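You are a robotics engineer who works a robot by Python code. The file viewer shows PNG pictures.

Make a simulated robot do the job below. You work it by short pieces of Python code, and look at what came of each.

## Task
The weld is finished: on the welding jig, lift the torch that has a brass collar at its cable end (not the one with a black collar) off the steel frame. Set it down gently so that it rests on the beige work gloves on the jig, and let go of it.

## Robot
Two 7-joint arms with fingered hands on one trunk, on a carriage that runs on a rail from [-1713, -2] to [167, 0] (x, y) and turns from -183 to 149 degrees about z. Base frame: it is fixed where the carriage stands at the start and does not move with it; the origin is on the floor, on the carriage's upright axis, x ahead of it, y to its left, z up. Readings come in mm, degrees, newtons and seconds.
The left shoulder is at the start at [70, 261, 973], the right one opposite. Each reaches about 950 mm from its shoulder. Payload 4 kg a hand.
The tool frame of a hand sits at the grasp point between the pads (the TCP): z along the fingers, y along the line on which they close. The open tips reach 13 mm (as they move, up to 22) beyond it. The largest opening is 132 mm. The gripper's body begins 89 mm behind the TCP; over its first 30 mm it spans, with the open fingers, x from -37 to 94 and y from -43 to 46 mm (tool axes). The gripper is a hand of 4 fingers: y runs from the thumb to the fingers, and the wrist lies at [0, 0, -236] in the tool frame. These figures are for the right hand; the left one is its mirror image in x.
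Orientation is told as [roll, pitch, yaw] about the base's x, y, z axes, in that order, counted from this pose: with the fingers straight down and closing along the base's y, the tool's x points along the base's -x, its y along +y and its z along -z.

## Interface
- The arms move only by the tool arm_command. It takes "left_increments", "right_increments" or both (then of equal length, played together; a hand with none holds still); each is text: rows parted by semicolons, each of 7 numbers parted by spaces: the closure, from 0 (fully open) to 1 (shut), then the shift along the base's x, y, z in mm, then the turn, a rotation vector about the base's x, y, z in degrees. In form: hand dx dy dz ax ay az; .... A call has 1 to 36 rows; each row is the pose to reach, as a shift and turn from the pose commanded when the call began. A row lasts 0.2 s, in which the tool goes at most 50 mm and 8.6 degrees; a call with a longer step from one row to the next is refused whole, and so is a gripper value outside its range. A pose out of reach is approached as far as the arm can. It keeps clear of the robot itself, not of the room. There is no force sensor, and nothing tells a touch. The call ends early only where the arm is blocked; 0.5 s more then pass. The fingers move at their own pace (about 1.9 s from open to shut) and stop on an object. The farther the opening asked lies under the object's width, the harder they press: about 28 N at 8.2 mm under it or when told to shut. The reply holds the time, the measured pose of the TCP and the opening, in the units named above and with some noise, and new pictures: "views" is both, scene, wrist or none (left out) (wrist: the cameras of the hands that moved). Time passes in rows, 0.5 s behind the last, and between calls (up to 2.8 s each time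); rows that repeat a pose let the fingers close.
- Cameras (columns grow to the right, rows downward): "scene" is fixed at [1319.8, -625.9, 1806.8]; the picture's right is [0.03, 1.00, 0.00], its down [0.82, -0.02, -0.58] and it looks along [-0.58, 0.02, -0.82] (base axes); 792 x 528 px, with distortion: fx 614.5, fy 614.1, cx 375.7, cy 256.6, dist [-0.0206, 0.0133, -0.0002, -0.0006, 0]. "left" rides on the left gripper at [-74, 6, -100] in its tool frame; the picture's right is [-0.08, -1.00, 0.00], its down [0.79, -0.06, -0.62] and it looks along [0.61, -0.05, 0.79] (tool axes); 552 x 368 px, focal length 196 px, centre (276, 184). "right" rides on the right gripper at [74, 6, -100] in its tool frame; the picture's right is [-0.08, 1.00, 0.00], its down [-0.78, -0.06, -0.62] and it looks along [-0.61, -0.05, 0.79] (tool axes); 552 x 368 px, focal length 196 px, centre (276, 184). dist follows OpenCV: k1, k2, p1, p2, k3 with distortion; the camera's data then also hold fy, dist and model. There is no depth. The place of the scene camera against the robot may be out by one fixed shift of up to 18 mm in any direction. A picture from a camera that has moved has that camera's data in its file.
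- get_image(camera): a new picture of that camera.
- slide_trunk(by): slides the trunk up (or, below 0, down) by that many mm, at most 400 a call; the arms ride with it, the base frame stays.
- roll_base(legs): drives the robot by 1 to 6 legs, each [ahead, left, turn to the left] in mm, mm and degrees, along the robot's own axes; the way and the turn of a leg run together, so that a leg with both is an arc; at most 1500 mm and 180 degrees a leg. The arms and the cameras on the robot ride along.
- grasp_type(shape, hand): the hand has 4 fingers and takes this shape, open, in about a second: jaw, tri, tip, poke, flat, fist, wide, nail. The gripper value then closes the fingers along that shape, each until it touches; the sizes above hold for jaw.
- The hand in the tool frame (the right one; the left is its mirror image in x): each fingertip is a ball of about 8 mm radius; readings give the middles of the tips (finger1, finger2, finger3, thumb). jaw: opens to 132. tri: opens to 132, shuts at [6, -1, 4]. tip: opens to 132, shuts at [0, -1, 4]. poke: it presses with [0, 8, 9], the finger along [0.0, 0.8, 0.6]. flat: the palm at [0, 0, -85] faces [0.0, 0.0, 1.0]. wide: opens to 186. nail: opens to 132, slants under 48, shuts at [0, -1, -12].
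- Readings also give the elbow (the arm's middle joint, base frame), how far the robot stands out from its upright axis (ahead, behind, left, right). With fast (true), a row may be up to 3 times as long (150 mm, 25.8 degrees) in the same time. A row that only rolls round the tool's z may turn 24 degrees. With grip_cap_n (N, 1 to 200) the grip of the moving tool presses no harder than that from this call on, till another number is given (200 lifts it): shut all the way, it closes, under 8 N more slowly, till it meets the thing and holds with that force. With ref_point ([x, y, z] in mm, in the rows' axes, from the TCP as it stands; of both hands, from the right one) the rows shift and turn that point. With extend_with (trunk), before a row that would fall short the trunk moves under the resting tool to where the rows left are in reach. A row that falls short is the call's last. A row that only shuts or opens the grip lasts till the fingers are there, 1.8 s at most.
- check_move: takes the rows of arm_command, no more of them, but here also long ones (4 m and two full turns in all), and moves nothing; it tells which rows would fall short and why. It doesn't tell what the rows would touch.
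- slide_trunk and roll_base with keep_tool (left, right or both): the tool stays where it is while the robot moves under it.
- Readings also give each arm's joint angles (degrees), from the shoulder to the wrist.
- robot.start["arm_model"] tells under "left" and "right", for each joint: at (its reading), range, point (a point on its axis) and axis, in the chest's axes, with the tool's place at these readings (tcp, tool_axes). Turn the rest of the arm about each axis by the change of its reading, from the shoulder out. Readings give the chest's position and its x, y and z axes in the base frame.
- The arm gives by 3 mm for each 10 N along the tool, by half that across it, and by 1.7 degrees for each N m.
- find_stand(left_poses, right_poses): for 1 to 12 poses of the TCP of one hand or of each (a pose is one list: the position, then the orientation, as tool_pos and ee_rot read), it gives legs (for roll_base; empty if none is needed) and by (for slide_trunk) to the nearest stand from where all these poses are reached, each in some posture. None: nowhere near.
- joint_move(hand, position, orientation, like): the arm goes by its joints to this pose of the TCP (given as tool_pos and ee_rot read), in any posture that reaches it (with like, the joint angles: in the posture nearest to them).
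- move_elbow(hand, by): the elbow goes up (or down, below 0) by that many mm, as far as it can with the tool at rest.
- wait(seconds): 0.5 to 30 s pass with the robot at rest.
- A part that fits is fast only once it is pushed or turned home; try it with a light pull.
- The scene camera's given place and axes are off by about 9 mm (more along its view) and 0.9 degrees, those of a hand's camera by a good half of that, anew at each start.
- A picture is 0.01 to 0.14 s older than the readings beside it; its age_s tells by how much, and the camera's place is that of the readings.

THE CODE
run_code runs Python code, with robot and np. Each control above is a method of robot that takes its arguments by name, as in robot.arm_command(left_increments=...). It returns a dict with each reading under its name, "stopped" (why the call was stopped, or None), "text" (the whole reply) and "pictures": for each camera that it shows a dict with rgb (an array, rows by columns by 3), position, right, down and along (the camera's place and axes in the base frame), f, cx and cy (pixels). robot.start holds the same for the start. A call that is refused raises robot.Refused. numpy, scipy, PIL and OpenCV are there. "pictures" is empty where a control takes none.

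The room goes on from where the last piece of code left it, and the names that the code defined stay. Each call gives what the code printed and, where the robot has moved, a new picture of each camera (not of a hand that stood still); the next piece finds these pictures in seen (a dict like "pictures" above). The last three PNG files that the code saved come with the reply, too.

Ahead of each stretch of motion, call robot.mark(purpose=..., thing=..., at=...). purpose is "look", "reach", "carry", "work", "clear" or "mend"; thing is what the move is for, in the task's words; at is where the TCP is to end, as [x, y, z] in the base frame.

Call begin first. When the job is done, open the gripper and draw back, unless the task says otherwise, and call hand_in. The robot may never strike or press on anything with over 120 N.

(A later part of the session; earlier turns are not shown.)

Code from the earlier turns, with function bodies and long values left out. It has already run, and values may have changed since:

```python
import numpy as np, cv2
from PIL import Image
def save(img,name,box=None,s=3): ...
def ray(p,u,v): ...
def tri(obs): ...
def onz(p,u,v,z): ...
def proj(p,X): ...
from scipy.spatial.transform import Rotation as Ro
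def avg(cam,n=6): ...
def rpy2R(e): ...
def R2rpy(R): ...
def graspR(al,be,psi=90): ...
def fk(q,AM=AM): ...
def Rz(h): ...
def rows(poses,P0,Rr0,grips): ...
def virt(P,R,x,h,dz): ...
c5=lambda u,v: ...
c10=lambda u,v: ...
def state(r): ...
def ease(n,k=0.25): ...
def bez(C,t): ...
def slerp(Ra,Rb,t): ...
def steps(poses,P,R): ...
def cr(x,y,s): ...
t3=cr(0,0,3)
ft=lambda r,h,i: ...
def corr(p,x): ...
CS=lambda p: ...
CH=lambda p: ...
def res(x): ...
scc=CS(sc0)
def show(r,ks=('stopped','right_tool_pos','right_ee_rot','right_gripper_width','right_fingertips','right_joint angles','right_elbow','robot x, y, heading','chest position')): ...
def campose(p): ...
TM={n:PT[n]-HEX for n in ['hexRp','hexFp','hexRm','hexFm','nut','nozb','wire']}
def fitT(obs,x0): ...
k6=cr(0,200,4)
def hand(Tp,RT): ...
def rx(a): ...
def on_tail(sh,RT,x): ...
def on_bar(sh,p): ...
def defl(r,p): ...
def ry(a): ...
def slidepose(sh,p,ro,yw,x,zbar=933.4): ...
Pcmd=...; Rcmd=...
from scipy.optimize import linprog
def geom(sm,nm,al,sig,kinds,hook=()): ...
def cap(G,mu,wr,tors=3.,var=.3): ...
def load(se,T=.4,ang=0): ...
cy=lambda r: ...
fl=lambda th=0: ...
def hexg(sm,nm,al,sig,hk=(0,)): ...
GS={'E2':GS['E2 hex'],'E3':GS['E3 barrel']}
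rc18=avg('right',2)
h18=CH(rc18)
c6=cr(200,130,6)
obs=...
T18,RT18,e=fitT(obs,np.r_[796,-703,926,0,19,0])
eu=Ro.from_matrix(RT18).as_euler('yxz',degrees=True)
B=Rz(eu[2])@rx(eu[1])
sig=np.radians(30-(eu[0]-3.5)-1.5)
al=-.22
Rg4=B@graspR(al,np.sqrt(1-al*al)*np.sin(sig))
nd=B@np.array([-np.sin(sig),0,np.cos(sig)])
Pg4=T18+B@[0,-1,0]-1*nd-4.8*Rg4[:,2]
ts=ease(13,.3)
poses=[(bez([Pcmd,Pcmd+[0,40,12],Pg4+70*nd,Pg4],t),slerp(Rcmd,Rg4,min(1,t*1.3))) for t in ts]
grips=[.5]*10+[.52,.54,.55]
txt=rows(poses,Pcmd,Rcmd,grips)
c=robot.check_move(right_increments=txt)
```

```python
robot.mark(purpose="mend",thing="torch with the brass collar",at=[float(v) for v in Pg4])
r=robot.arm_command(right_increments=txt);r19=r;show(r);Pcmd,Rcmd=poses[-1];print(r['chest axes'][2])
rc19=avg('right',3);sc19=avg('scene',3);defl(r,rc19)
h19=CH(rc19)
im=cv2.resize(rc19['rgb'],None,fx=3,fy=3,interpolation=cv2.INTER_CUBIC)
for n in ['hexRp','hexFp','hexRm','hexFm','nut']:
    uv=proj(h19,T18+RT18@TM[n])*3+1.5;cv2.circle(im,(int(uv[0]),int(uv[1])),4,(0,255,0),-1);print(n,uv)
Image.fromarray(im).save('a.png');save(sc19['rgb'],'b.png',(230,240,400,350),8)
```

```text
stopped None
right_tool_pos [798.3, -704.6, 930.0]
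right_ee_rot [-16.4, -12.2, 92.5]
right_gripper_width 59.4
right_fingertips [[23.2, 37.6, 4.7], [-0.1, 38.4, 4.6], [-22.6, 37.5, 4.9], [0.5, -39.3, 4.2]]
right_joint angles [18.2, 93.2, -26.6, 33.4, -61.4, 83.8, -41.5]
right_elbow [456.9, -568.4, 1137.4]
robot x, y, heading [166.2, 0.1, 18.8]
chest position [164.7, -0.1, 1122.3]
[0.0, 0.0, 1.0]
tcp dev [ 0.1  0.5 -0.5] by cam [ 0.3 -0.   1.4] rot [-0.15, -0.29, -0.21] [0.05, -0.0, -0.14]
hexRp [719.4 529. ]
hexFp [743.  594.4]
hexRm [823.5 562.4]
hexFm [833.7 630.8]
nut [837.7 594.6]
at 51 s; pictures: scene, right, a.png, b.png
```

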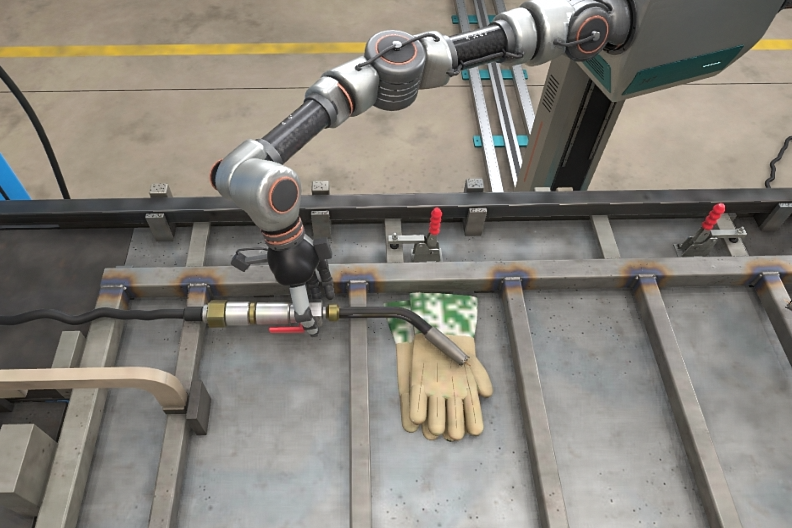

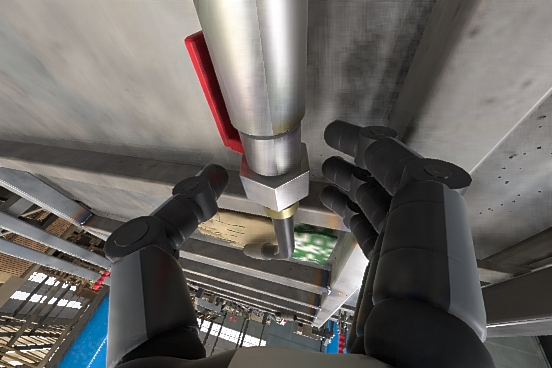

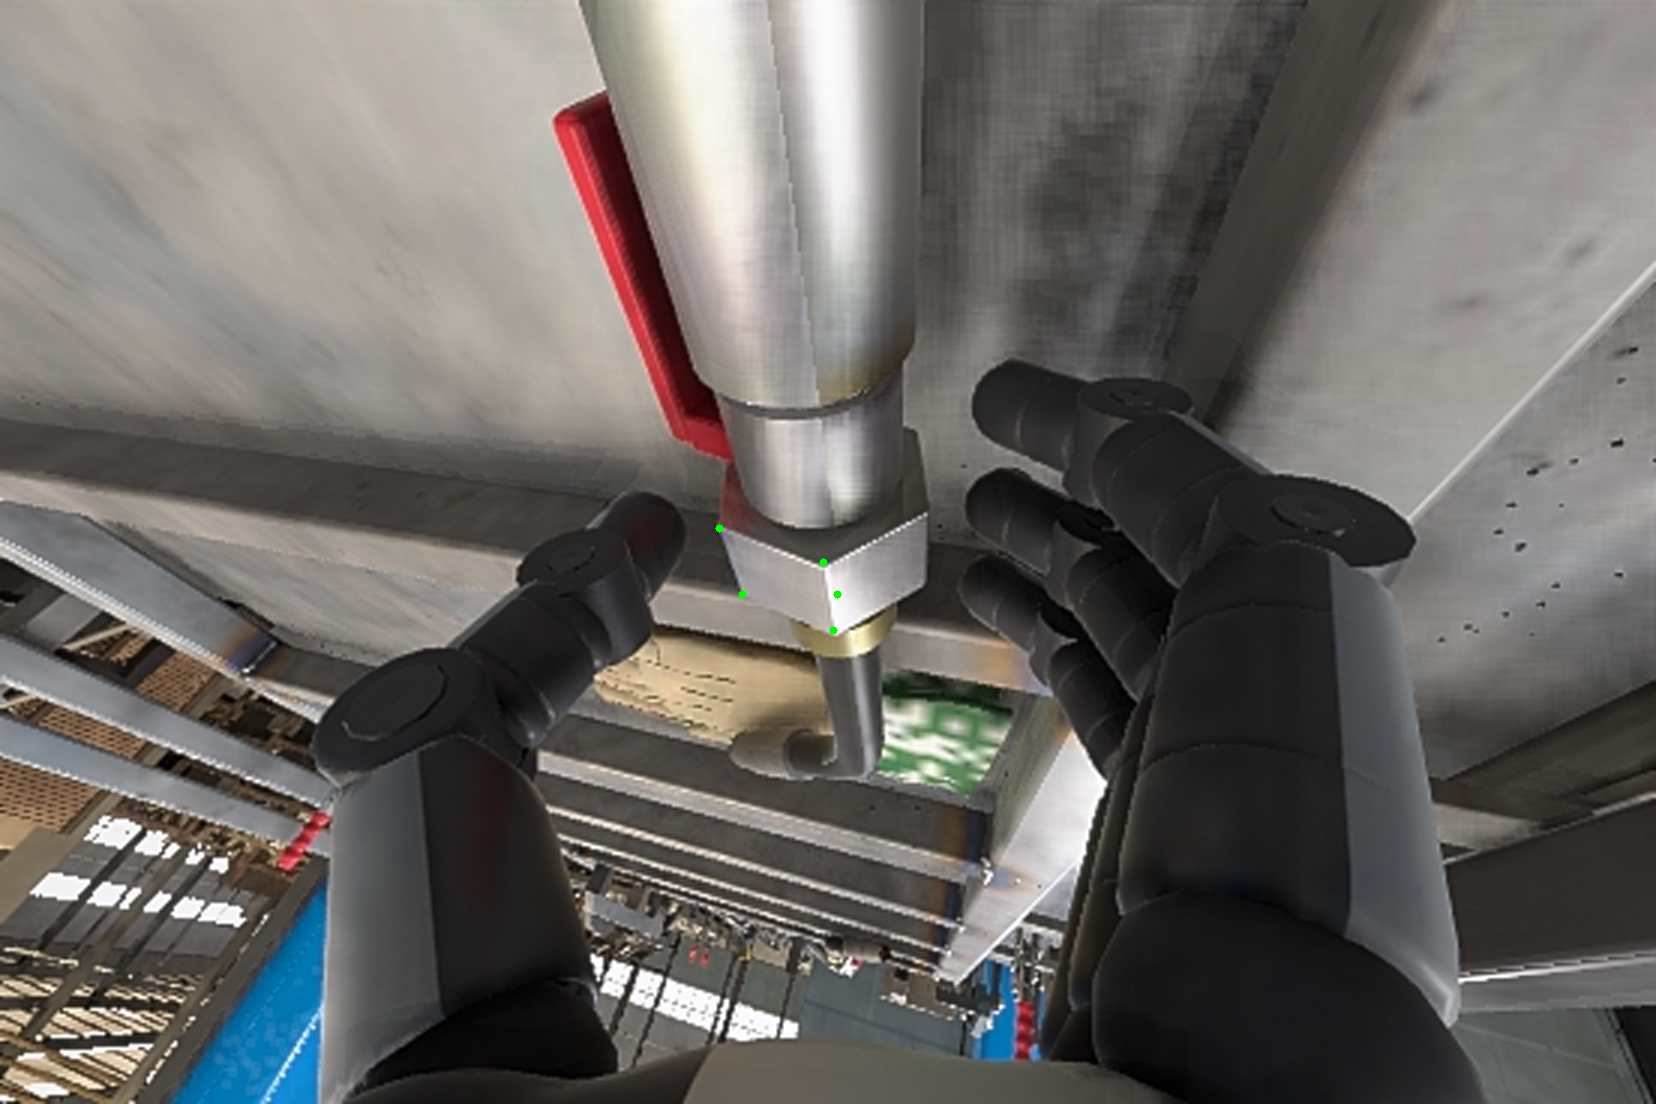

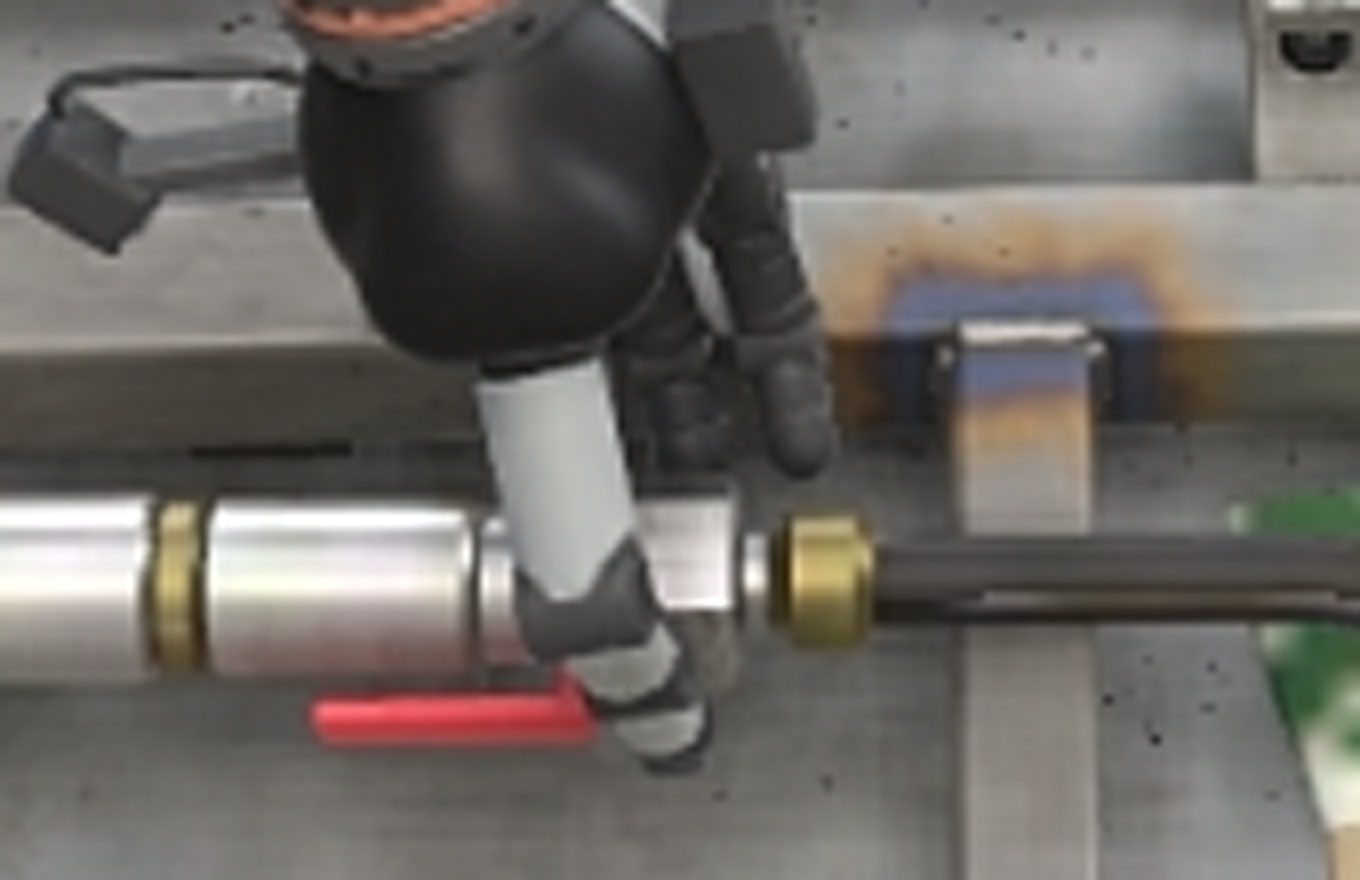

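```python
r=robot.arm_command(right_increments='1 0 0 0 0 0 0');r20=r;show(r,('stopped','right_gripper_width','right_fingertips'))
rc20=avg('right',3)
pin=RT18.T@(Pcmd-T18);Rin=RT18.T@Rcmd
f=r['right_fingertips']
if 46<f[1][1]-f[3][1]<60:
    poses=[]
    for dz,ro,k in [(0,16.3,.4),(1.5,16,.8),(5,15.3,1),(10,14.3,1),(15,13.3,1),(18,12.7,1)]:
        RT=Rz(eu[2])@rx(eu[1])@ry(ro);P,R=hand(T18+[0,dz*.1,dz],RT);poses.append((P+np.array([.3,2.5,7])*k,R))
    robot.mark(purpose="carry",thing="torch with the brass collar",at=[956,-490,918])
    r=robot.arm_command(right_increments=rows(poses,Pcmd,Rcmd,[1]*len(poses)));r21=r;show(r);Pcmd,Rcmd=poses[-1];print(r['chest axes'][2])
    rc21=avg('right',3);sc21=avg('scene',3);defl(r,rc21)
    save(np.hstack([rc20['rgb'][:,150:400],rc21['rgb'][:,150:400]]),'a.png',None,3);save(sc21['rgb'],'b.png',(0,200,500,380),4)
```

```text
stopped None
right_gripper_width 31.9
right_fingertips [[23.0, 20.7, 5.3], [-0.2, 27.1, 5.2], [-23.4, 21.4, 5.3], [0.2, -26.3, 3.6]]
stopped None
right_tool_pos [798.0, -701.1, 950.0]
right_ee_rot [-19.5, -12.6, 93.5]
right_gripper_width 31.3
right_fingertips [[22.5, 22.2, 5.4], [-0.2, 27.1, 5.2], [-23.4, 21.4, 5.3], [-0.1, -23.1, 2.9]]
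right_joint angles [26.9, 98.2, -43.6, 39.1, -50.2, 79.0, -41.8]
right_elbow [436.0, -577.1, 1160.4]
robot x, y, heading [166.2, 0.1, 18.8]
chest position [166.3, -1.3, 1121.1]
[0.0009, -0.0015, 1.0]
tcp dev [-0.2 -0.3 -5.4] by cam [ 1.2 -1.8 -5.5] rot [0.47, 0.28, 0.14] [0.55, 0.52, -0.02]
at 55 s; pictures: scene, right, a.png, b.png
```

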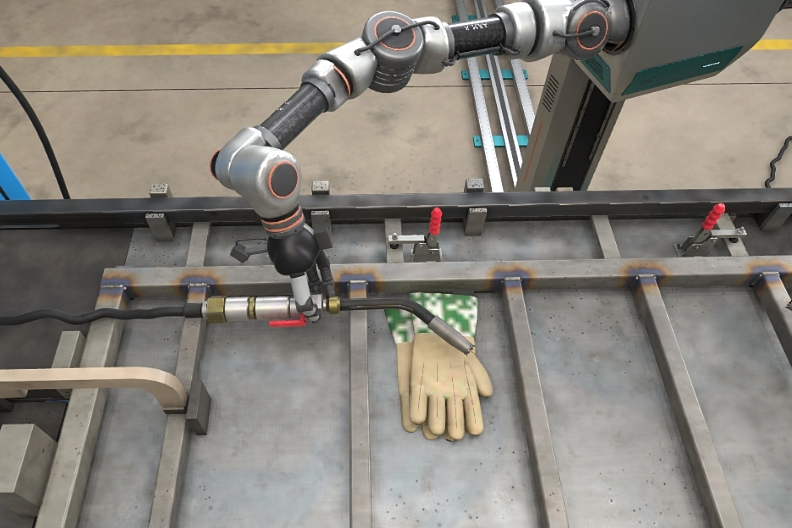

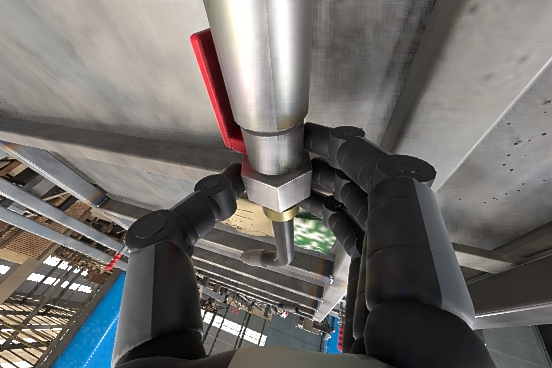

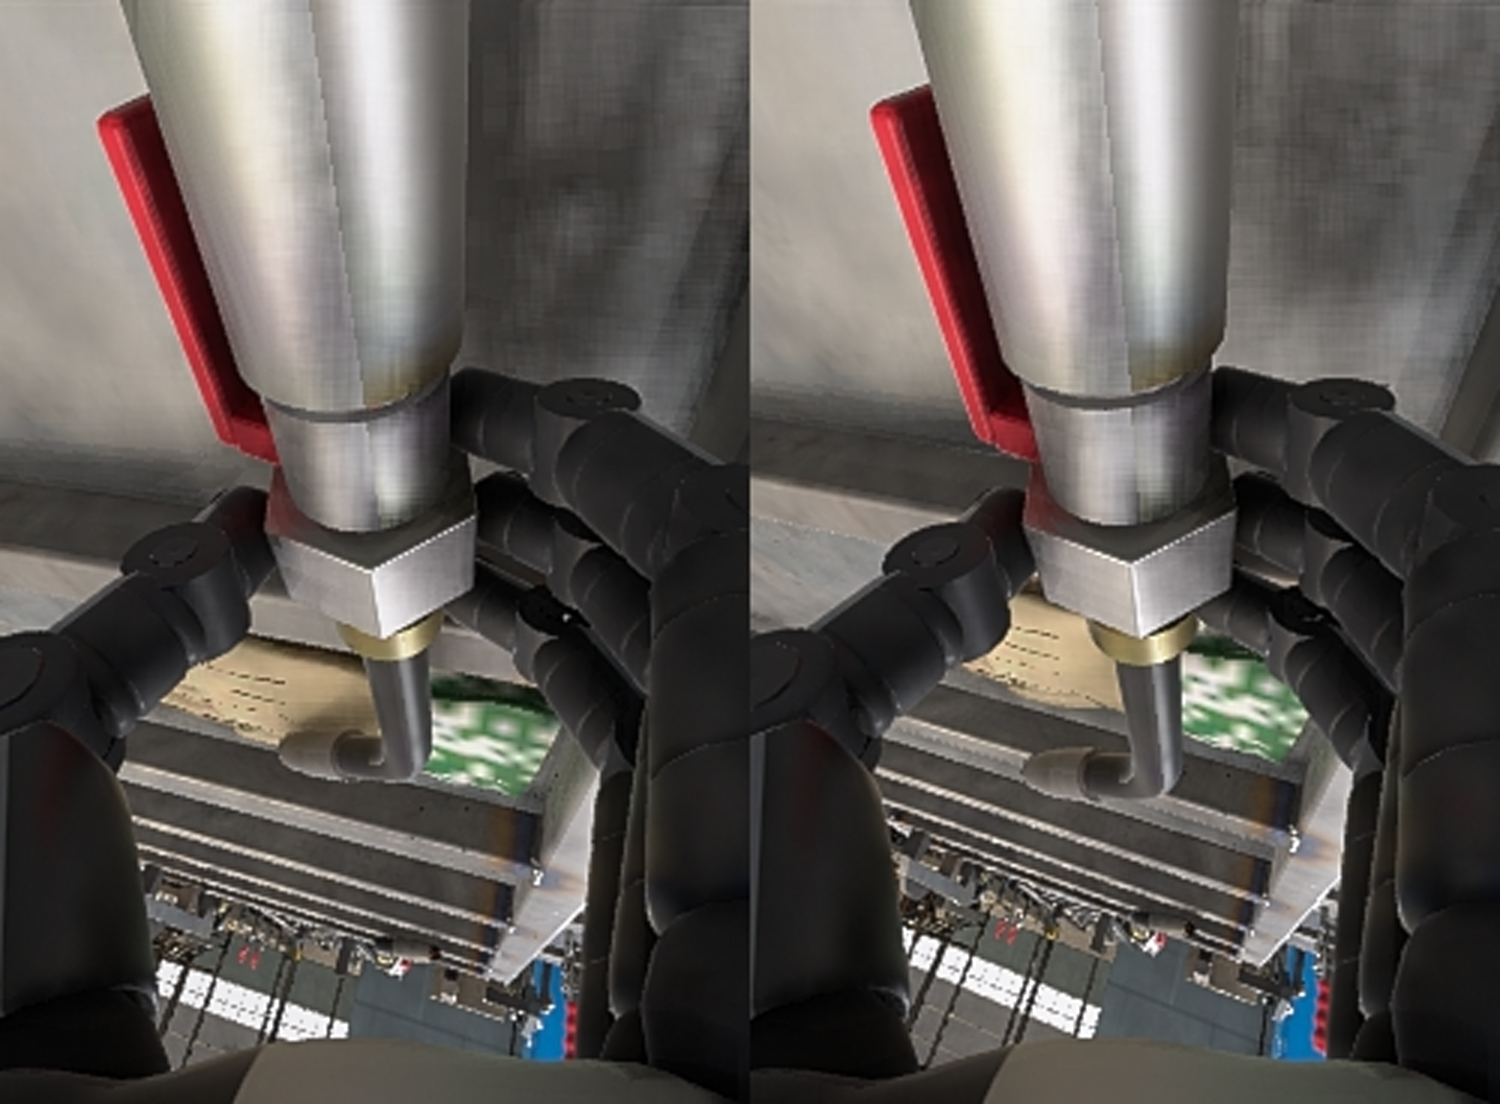

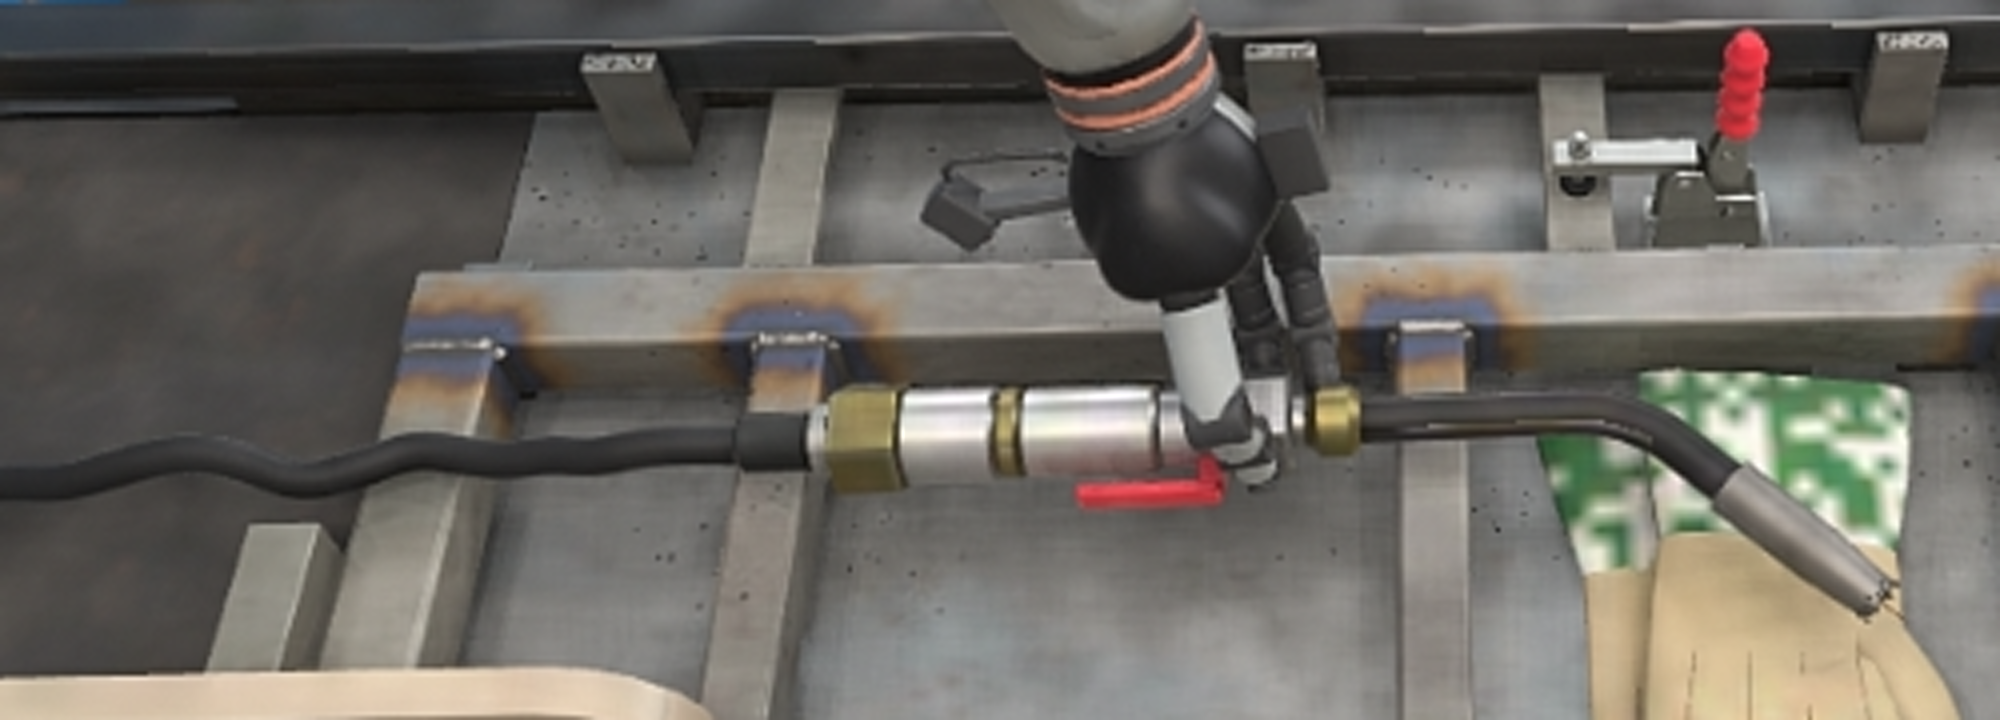

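```python
h21=CH(rc21);q3=lambda u,v:(150+(u-750)/3-.5,v/3-.5)
def hexobs(h):return [(h,'hexRp',q3(1023,524),.5),(h,'hexRm',q3(1133,563),.5),(h,'hexFm',q3(1141,637),.5),(h,'hexFp',q3(1045,597),.5),(h,'nozb',q3(1097,777),.5)]
obs=hexobs(h21)+[(scc,'tail',k6(737,442),1),(scc,'wire',k6(1900,618),1),(scc,'nozb',k6(1728,483),1),(scc,'collar',k6(865,441),.7),(scc,'ring',k6(1007,432),.7),(scc,'nut',k6(1335,421),1)]
T21,RT21,e=fitT(obs,np.r_[799,-701,946,2,12,0]);eu=Ro.from_matrix(RT21).as_euler('yxz',degrees=True);print(T21,eu,e,T21+RT21@TM['tail'])
# hand as commanded, in the torch's frame; the arm's sag is kept apart
SAG=np.array([.5,-1.2,-5.5]);pin=RT21.T@(Pcmd+SAG-T21);Rin=RT21.T@Rcmd;print(pin,Rin[:,2])
ts=ease(13,.3);poses=[]
for t in ts:
    Tp=bez([T21,T21+[0,25,42],[799,-600,978],[799,-440,978]],t)
    RT=Rz(eu[2]*(1-t))@rx(eu[1]+(2-eu[1])*t)@ry(eu[0]+(8-eu[0])*t);P,R=hand(Tp,RT);poses.append((P-SAG+[0,2*min(1,3*t),1*min(1,3*t)],R));print(Tp,end=' ')
print(steps(poses,Pcmd,Rcmd))
txt=rows(poses,Pcmd,Rcmd,[1]*len(poses))
c=robot.check_move(right_increments=txt);print(c['text'])
if 'every row' in c['text'] and eu[1]<4.5:
    r=robot.arm_command(right_increments=txt);r22=r;show(r);Pcmd,Rcmd=poses[-1];print(r['chest axes'][2])
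    rc22=avg('right',3);sc22=avg('scene',3);defl(r,rc22)
    save(np.hstack([rc21['rgb'][:,150:400],rc22['rgb'][:,150:400]]),'a.png',None,3);save(sc22['rgb'],'b.png',(200,200,700,380),4)
```

```text
[ 797.8 -701.5  946.3] [15.1  3.5 -0.7] [ 0.6  0.2 -0.3 -0.3 -0.3 -0.2  0.4 -0.1 -0.2  0.3 -0.5  0.4  1.   0.7
  0.2 -0.2 -0.8 -0.5  0.2  0.  -0.2 -0.7] [ 795.3 -916.1  933.2]
[ 0.  -0.3  3.7] [ 0.6  0.2 -0.8]
[ 797.8 -700.1  948.6] [ 797.8 -696.2  953.7] [ 797.8 -688.6  960.5] [ 797.9 -675.5  967.8] [ 798.1 -657.1  973.4] [ 798.3 -634.4  976.9] [ 798.5 -607.   978.6] [ 798.7 -574.9  979.1] [ 798.8 -537.7  978.9] [ 798.9 -499.7  978.4] [ 799.  -469.1  978.1] [ 799.  -448.6  978. ] [ 799. -440.  978.] [38.   0.8]
every row is in reach
right fingertips at the last pose, as now bent (base frame): [[783.0, -458.0, 969.0], [777.0, -436.0, 971.0], [780.0, -413.0, 978.0], [822.0, -436.0, 995.0]]
stopped None
right_tool_pos [798.2, -439.6, 981.0]
right_ee_rot [-26.7, -10.3, 94.7]
right_gripper_width 31.2
right_fingertips [[22.3, 22.6, 6.3], [-0.2, 27.1, 5.2], [-22.7, 20.2, 4.3], [-0.1, -23.1, 2.9]]
right_joint angles [29.2, 115.8, -44.7, 98.4, -59.0, 47.7, 1.4]
right_elbow [378.5, -567.7, 1256.0]
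robot x, y, heading [166.2, 0.1, 18.8]
chest position [165.7, -2.5, 1120.6]
[0.0008, -0.0017, 1.0]
tcp dev [-0.9 -2.4 -7.2] by cam [-0.2 -3.5 -4.7] rot [0.22, 0.16, -0.37] [0.46, 0.34, -0.46]
at 60 s; pictures: scene, right, a.png, b.png
```

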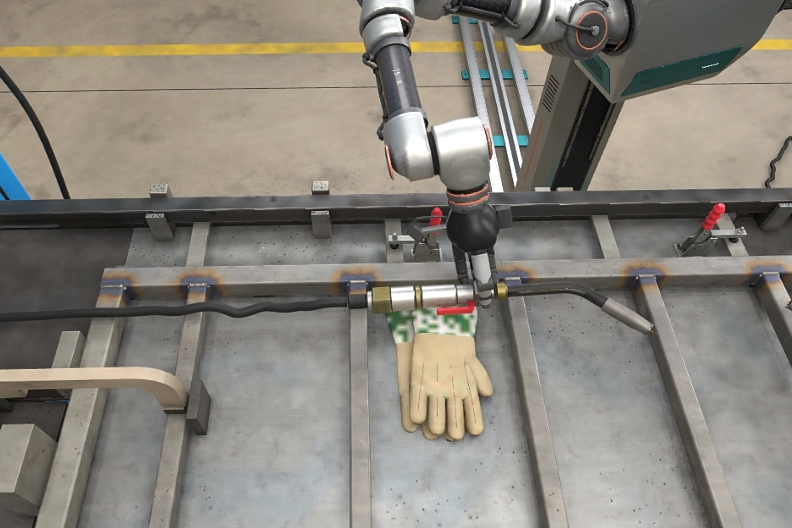

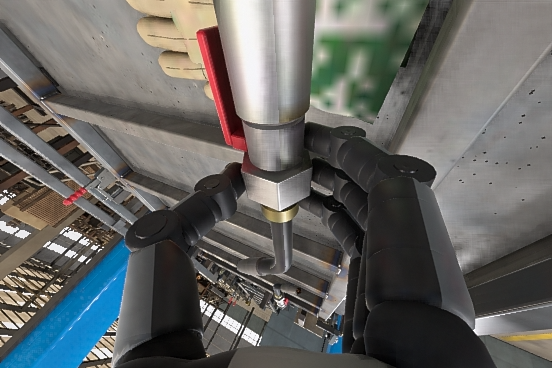

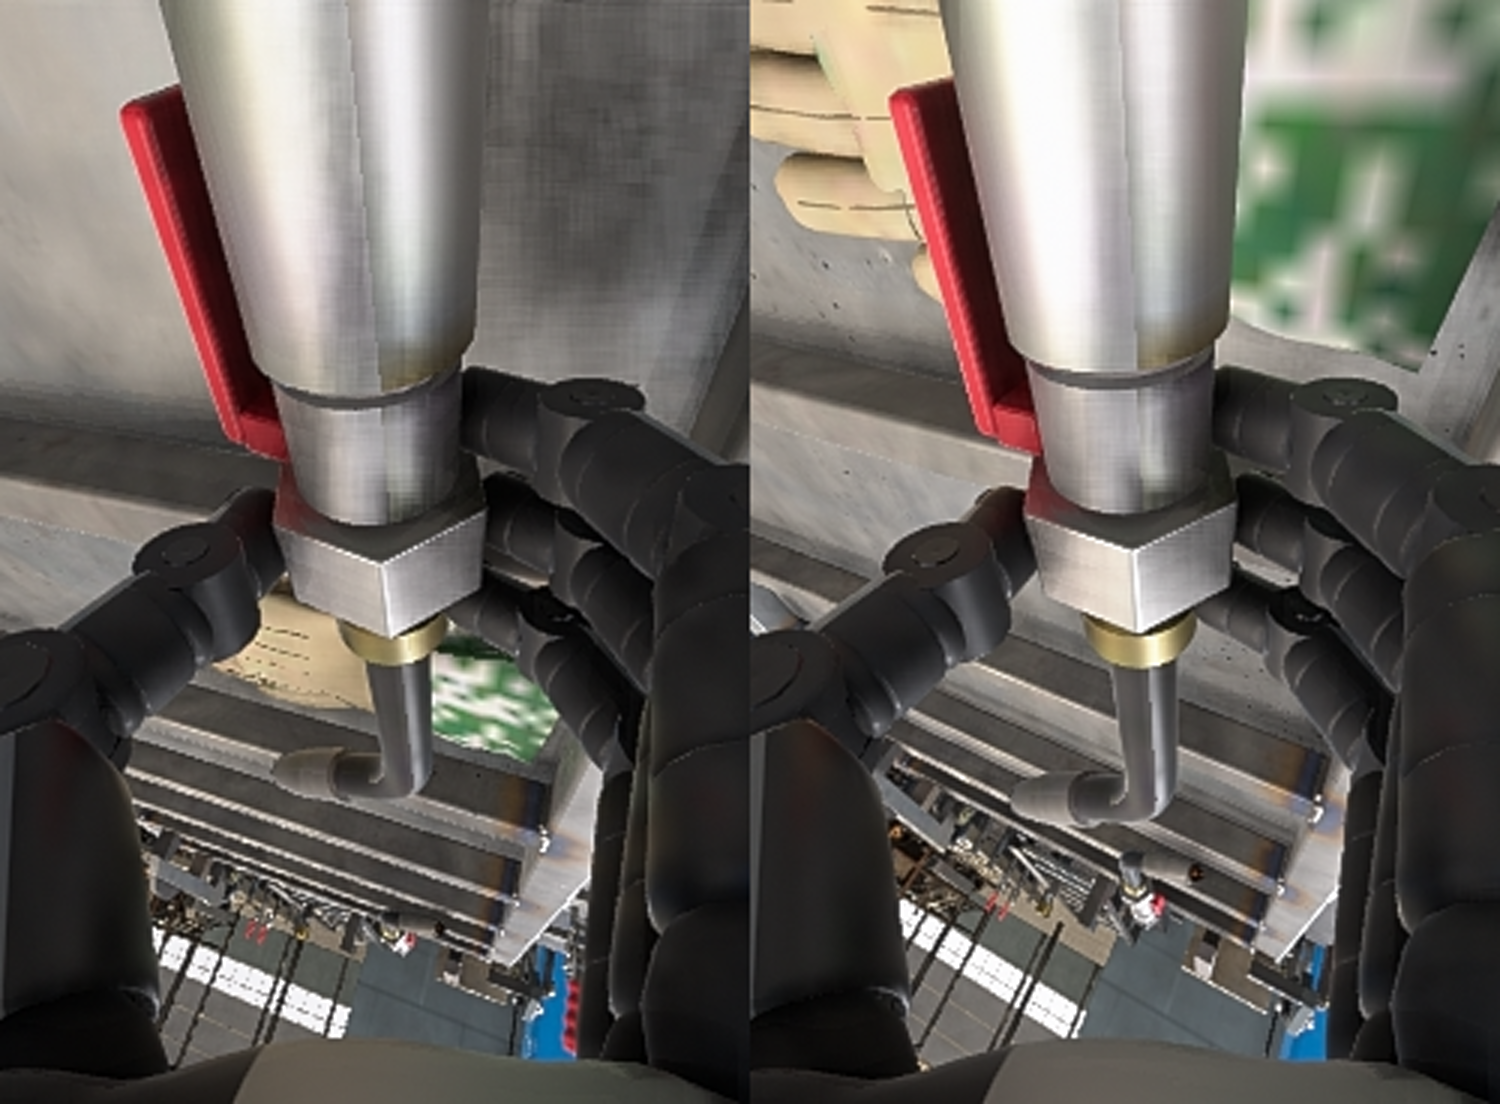

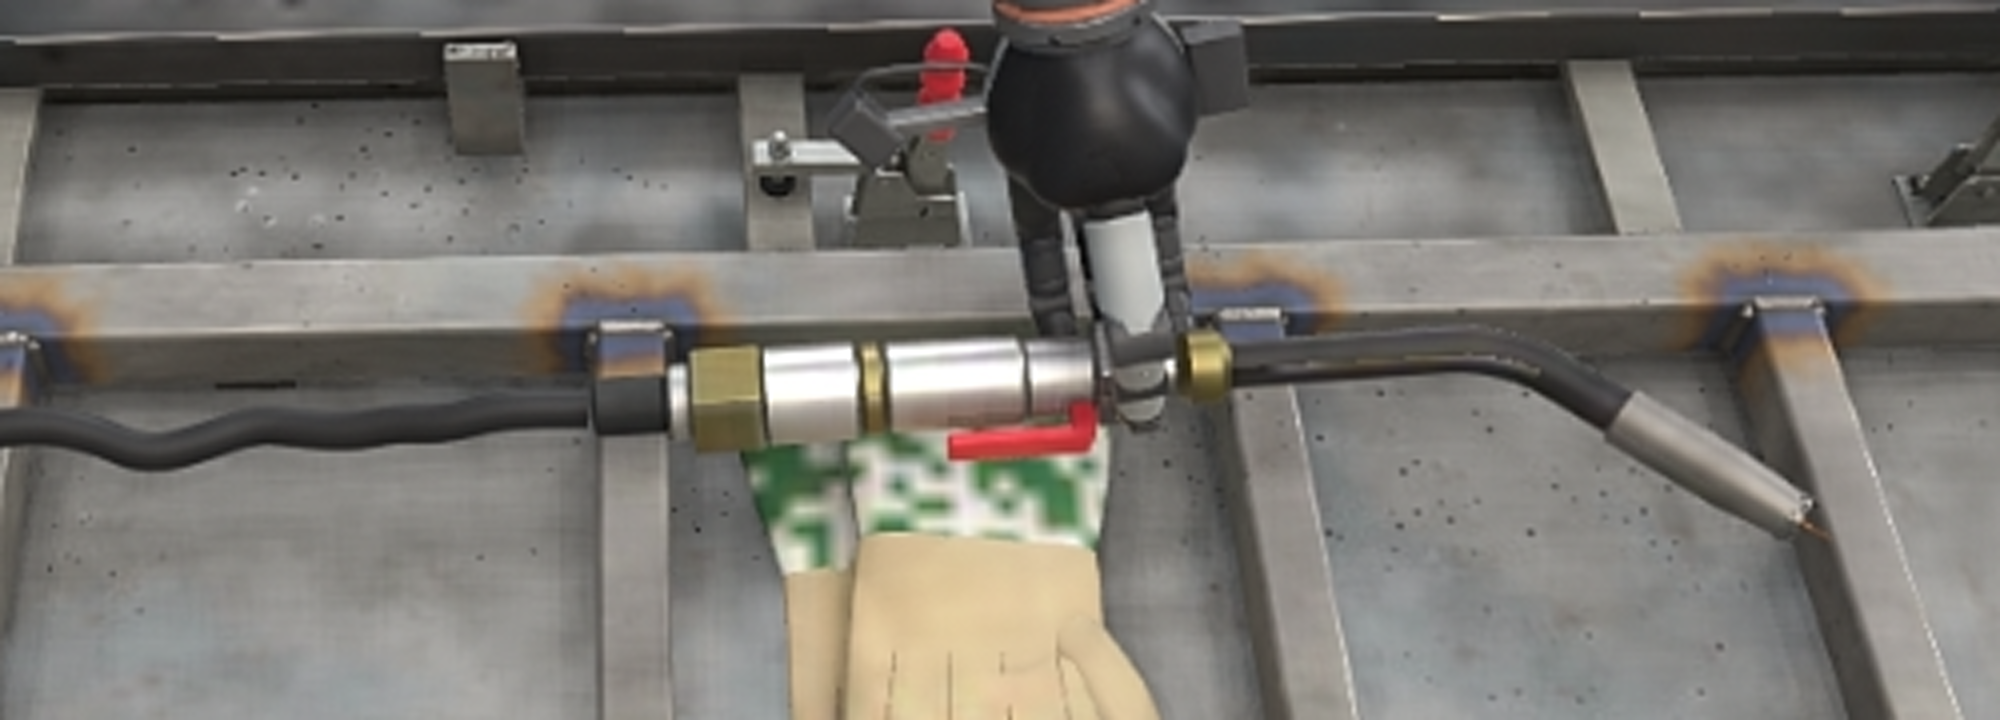

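```python
h22=CH(rc22);k7=cr(200,200,4)
obs=[(h22,'hexRp',q3(1025,514),.5),(h22,'hexRm',q3(1131,549),.5),(h22,'hexFm',q3(1137,634),.5),(h22,'hexFp',q3(1043,595),.5),(h22,'nozb',q3(1083,800),.5),
(scc,'tail',k7(592,405),1),(scc,'wire',k7(1832,538),1),(scc,'nozb',k7(1622,414),1),(scc,'collar',k7(727,399),.7),(scc,'ring',k7(873,388),.7),(scc,'nut',k7(1205,367),1)]
T22,RT22,e=fitT(obs,np.r_[799,-440,978,6,8,0]);eu=Ro.from_matrix(RT22).as_euler('yxz',degrees=True);print(T22,eu,e,T22+RT22@TM['tail'])
SAG=np.array([-.3,-3,-6]);pin=RT22.T@(Pcmd+SAG-T22);Rin=RT22.T@Rcmd;print(pin,Rin[:,2])
from scipy.interpolate import PchipInterpolator as PC
Q0=T22+RT22@TM['tail']
K=np.array([[*Q0,90+eu[2],eu[1],eu[0]],[799,-600,945,90,6,9],[797,-537,938,87,5.5,8],[790,-545,937,72,5.5,8],[782,-560,936,55,5.5,8],[774,-576,935,40,5.5,8],[768,-591,934,28,5.5,8]])
def torch(k):
    RT=Rz(k[3]-90)@rx(k[4])@ry(k[5]);return k[:3]-RT@TM['tail'],RT
Hs=np.array([torch(k)[0] for k in K]);sl=np.r_[0,np.cumsum(np.linalg.norm(np.diff(Hs,axis=0),axis=1))]
fK=PC(sl/sl[-1],K);poses=[]
for t in ease(19,.22):
    k=fK(t);Tp,RT=torch(k);P,R=hand(Tp,RT);lag=np.interp(t,[0,.33,.5,1],[3,3,1,.5]);poses.append((P+[0,lag,6],R))
    print(k[:4],Tp,'low finger',min((P+R@np.array(f))[2] for f in r22['right_fingertips']).round()-8,'tip',Tp+RT@TM['wire'])
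print(steps(poses,Pcmd,Rcmd))
txt=rows(poses,Pcmd,Rcmd,[1]*len(poses))
c=robot.check_move(right_increments=txt);print(c['text'])
```

```text
[ 799.4 -437.2  977.7] [ 7.6  5.6 -0.2] [ 0.5  0.7 -0.1  0.3 -0.3 -0.5  0.5 -0.2  0.3 -0.1 -1.3  0.6  0.7  1.4
  1.5 -0.4 -2.  -0.1 -0.9  0.  -0.1 -0.7] [ 798.8 -651.2  956.9]
[-1.2 -2.6  4.6] [ 0.5  0.1 -0.8]
[ 798.8 -647.4  955.8   89.9] [ 799.3 -433.5  976.8] low finger 954.0 tip [ 890.4 -185.4  991.6]
[ 798.9 -638.5  953.3   89.9] [ 799.2 -424.5  974.8] low finger 952.0 tip [ 890.  -176.4  989.5]
[ 799.  -624.2  949.8   90. ] [ 799.  -410.4  971.8] low finger 949.0 tip [ 889.5 -162.1  986.4]
[ 799.  -604.8  945.8   90. ] [ 799.  -391.   968.2] low finger 945.0 tip [ 889.4 -142.6  982.7]
[ 798.8 -578.2  942.3   89.7] [ 799.9 -364.3  964.4] low finger 942.0 tip [ 891.5 -116.4  978.7]
[ 798.1 -549.6  939.5   88.6] [ 803.2 -335.7  960.6] low finger 938.0 tip [899.6 -89.6 974.6]
[ 796.9 -537.   938.    86.9] [ 808.5 -323.3  958.6] low finger 936.0 tip [912.3 -80.2 972.4]
[ 794.2 -539.6  937.4   81.2] [ 827.1 -328.1  958. ] low finger 935.0 tip [954.6 -96.6 971.9]
[ 790.5 -544.3  937.1   73. ] [ 853.  -339.7  957.7] low finger 935.0 tip [1012.1 -128.6  971.5]
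[ 787.5 -549.1  936.7   66.6] [ 872.5 -352.7  957.3] low finger 934.0 tip [1054.2 -160.7  971.1]
[ 784.7 -554.7  936.3   60.5] [ 890.1 -368.4  956.9] low finger 934.0 tip [1091.2 -196.9  970.8]
[ 781.8 -560.4  936.    54.6] [ 905.8 -385.9  956.6] low finger 934.0 tip [1123.4 -236.   970.4]
[ 778.8 -566.2  935.6   48.9] [ 919.5 -404.9  956.2] low finger 933.0 tip [1151.  -277.3  970.1]
[ 775.8 -572.1  935.2   43.4] [ 931.3 -425.1  955.9] low finger 933.0 tip [1174.  -320.4  969.7]
[ 773.  -578.2  934.9   38.1] [ 941.5 -446.2  955.5] low finger 933.0 tip [1192.7 -364.3  969.3]
[ 770.8 -583.5  934.5   33.8] [ 948.8 -464.6  955.1] low finger 932.0 tip [1205.5 -401.9  968.9]
[ 769.3 -587.4  934.2   30.7] [ 953.4 -478.3  954.8] low finger 932.0 tip [1213.1 -429.4  968.7]
[ 768.4 -590.   934.1   28.8] [ 956.  -486.9  954.7] low finger 932.0 tip [1217.2 -446.7  968.5]
[ 768. -591.  934.   28.] [ 957.  -490.5  954.6] low finger 932.0 tip [1218.7 -453.9  968.4]
[29.1  8.2]
every row is in reach
right fingertips at the last pose, as now bent (base frame): [[928.0, -487.0, 945.0], [944.0, -470.0, 948.0], [966.0, -463.0, 955.0], [965.0, -510.0, 972.0]]
at 60 s; pictures: scene
```

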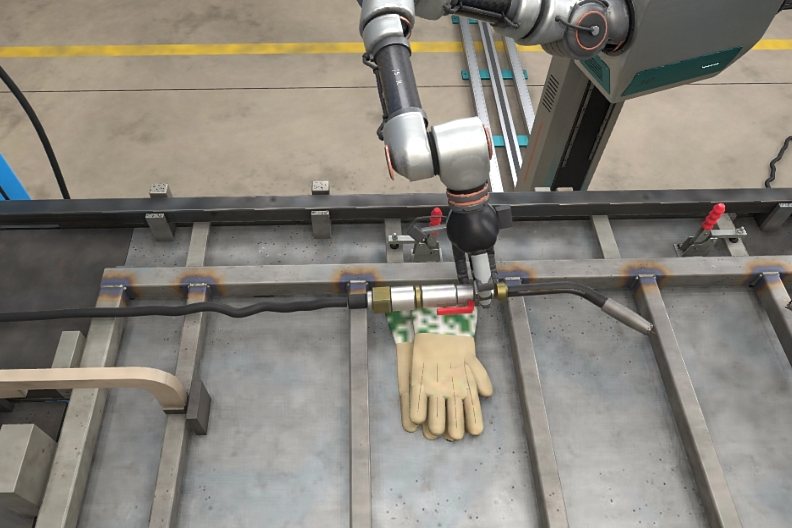

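```python
K[1:,2]+=[3,7,7,7,7,7]
fK=PC(sl/sl[-1],K);poses=[];tmid=sl[4]/sl[-1]
for t in ease(14,.22)*tmid:
    k=fK(t);Tp,RT=torch(k);P,R=hand(Tp,RT);lag=np.interp(t,[0,.33,.5,1],[3,3,1,.5]);poses.append((P+[0,lag,6],R))
print(steps(poses,Pcmd,Rcmd),Tp)
txt=rows(poses,Pcmd,Rcmd,[1]*len(poses))
c=robot.check_move(right_increments=txt);print(c['text'])
if 'every row' in c['text']:
    r=robot.arm_command(right_increments=txt);r23=r;show(r);Pcmd,Rcmd=poses[-1];print(r['chest axes'][2])
    rc23=avg('right',2);sc23=avg('scene',2);defl(r,rc23)
    save(np.hstack([rc22['rgb'][:,150:400],rc23['rgb'][:,150:400]]),'a.png',None,3);save(sc23['rgb'],'b.png',(200,200,700,500),3)
```

```text
[25.7  7.4] [ 904.8 -384.7  963.6]
every row is in reach
right fingertips at the last pose, as now bent (base frame): [[877.0, -394.0, 954.0], [885.0, -372.0, 957.0], [901.0, -356.0, 964.0], [921.0, -398.0, 981.0]]
stopped None
right_tool_pos [903.0, -385.3, 972.3]
right_ee_rot [-26.2, -10.6, 60.8]
right_gripper_width 30.9
right_fingertips [[23.6, 22.3, 5.1], [0.1, 26.2, 5.3], [-23.3, 21.4, 4.4], [-0.2, -25.2, 3.1]]
right_joint angles [-19.1, 126.9, -7.4, 89.8, -67.5, 40.0, 55.6]
right_elbow [507.5, -477.3, 1317.9]
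robot x, y, heading [166.2, 0.1, 18.8]
chest position [165.6, 0.1, 1120.8]
[0.0009, -0.0009, 1.0]
tcp dev [ 0.5  0.7 -1.8] by cam [-1.4 -0.4 -0.5] rot [0.59, -0.09, 0.62] [0.83, -0.11, 0.54]
at 64 s; pictures: scene, right, a.png, b.png
```

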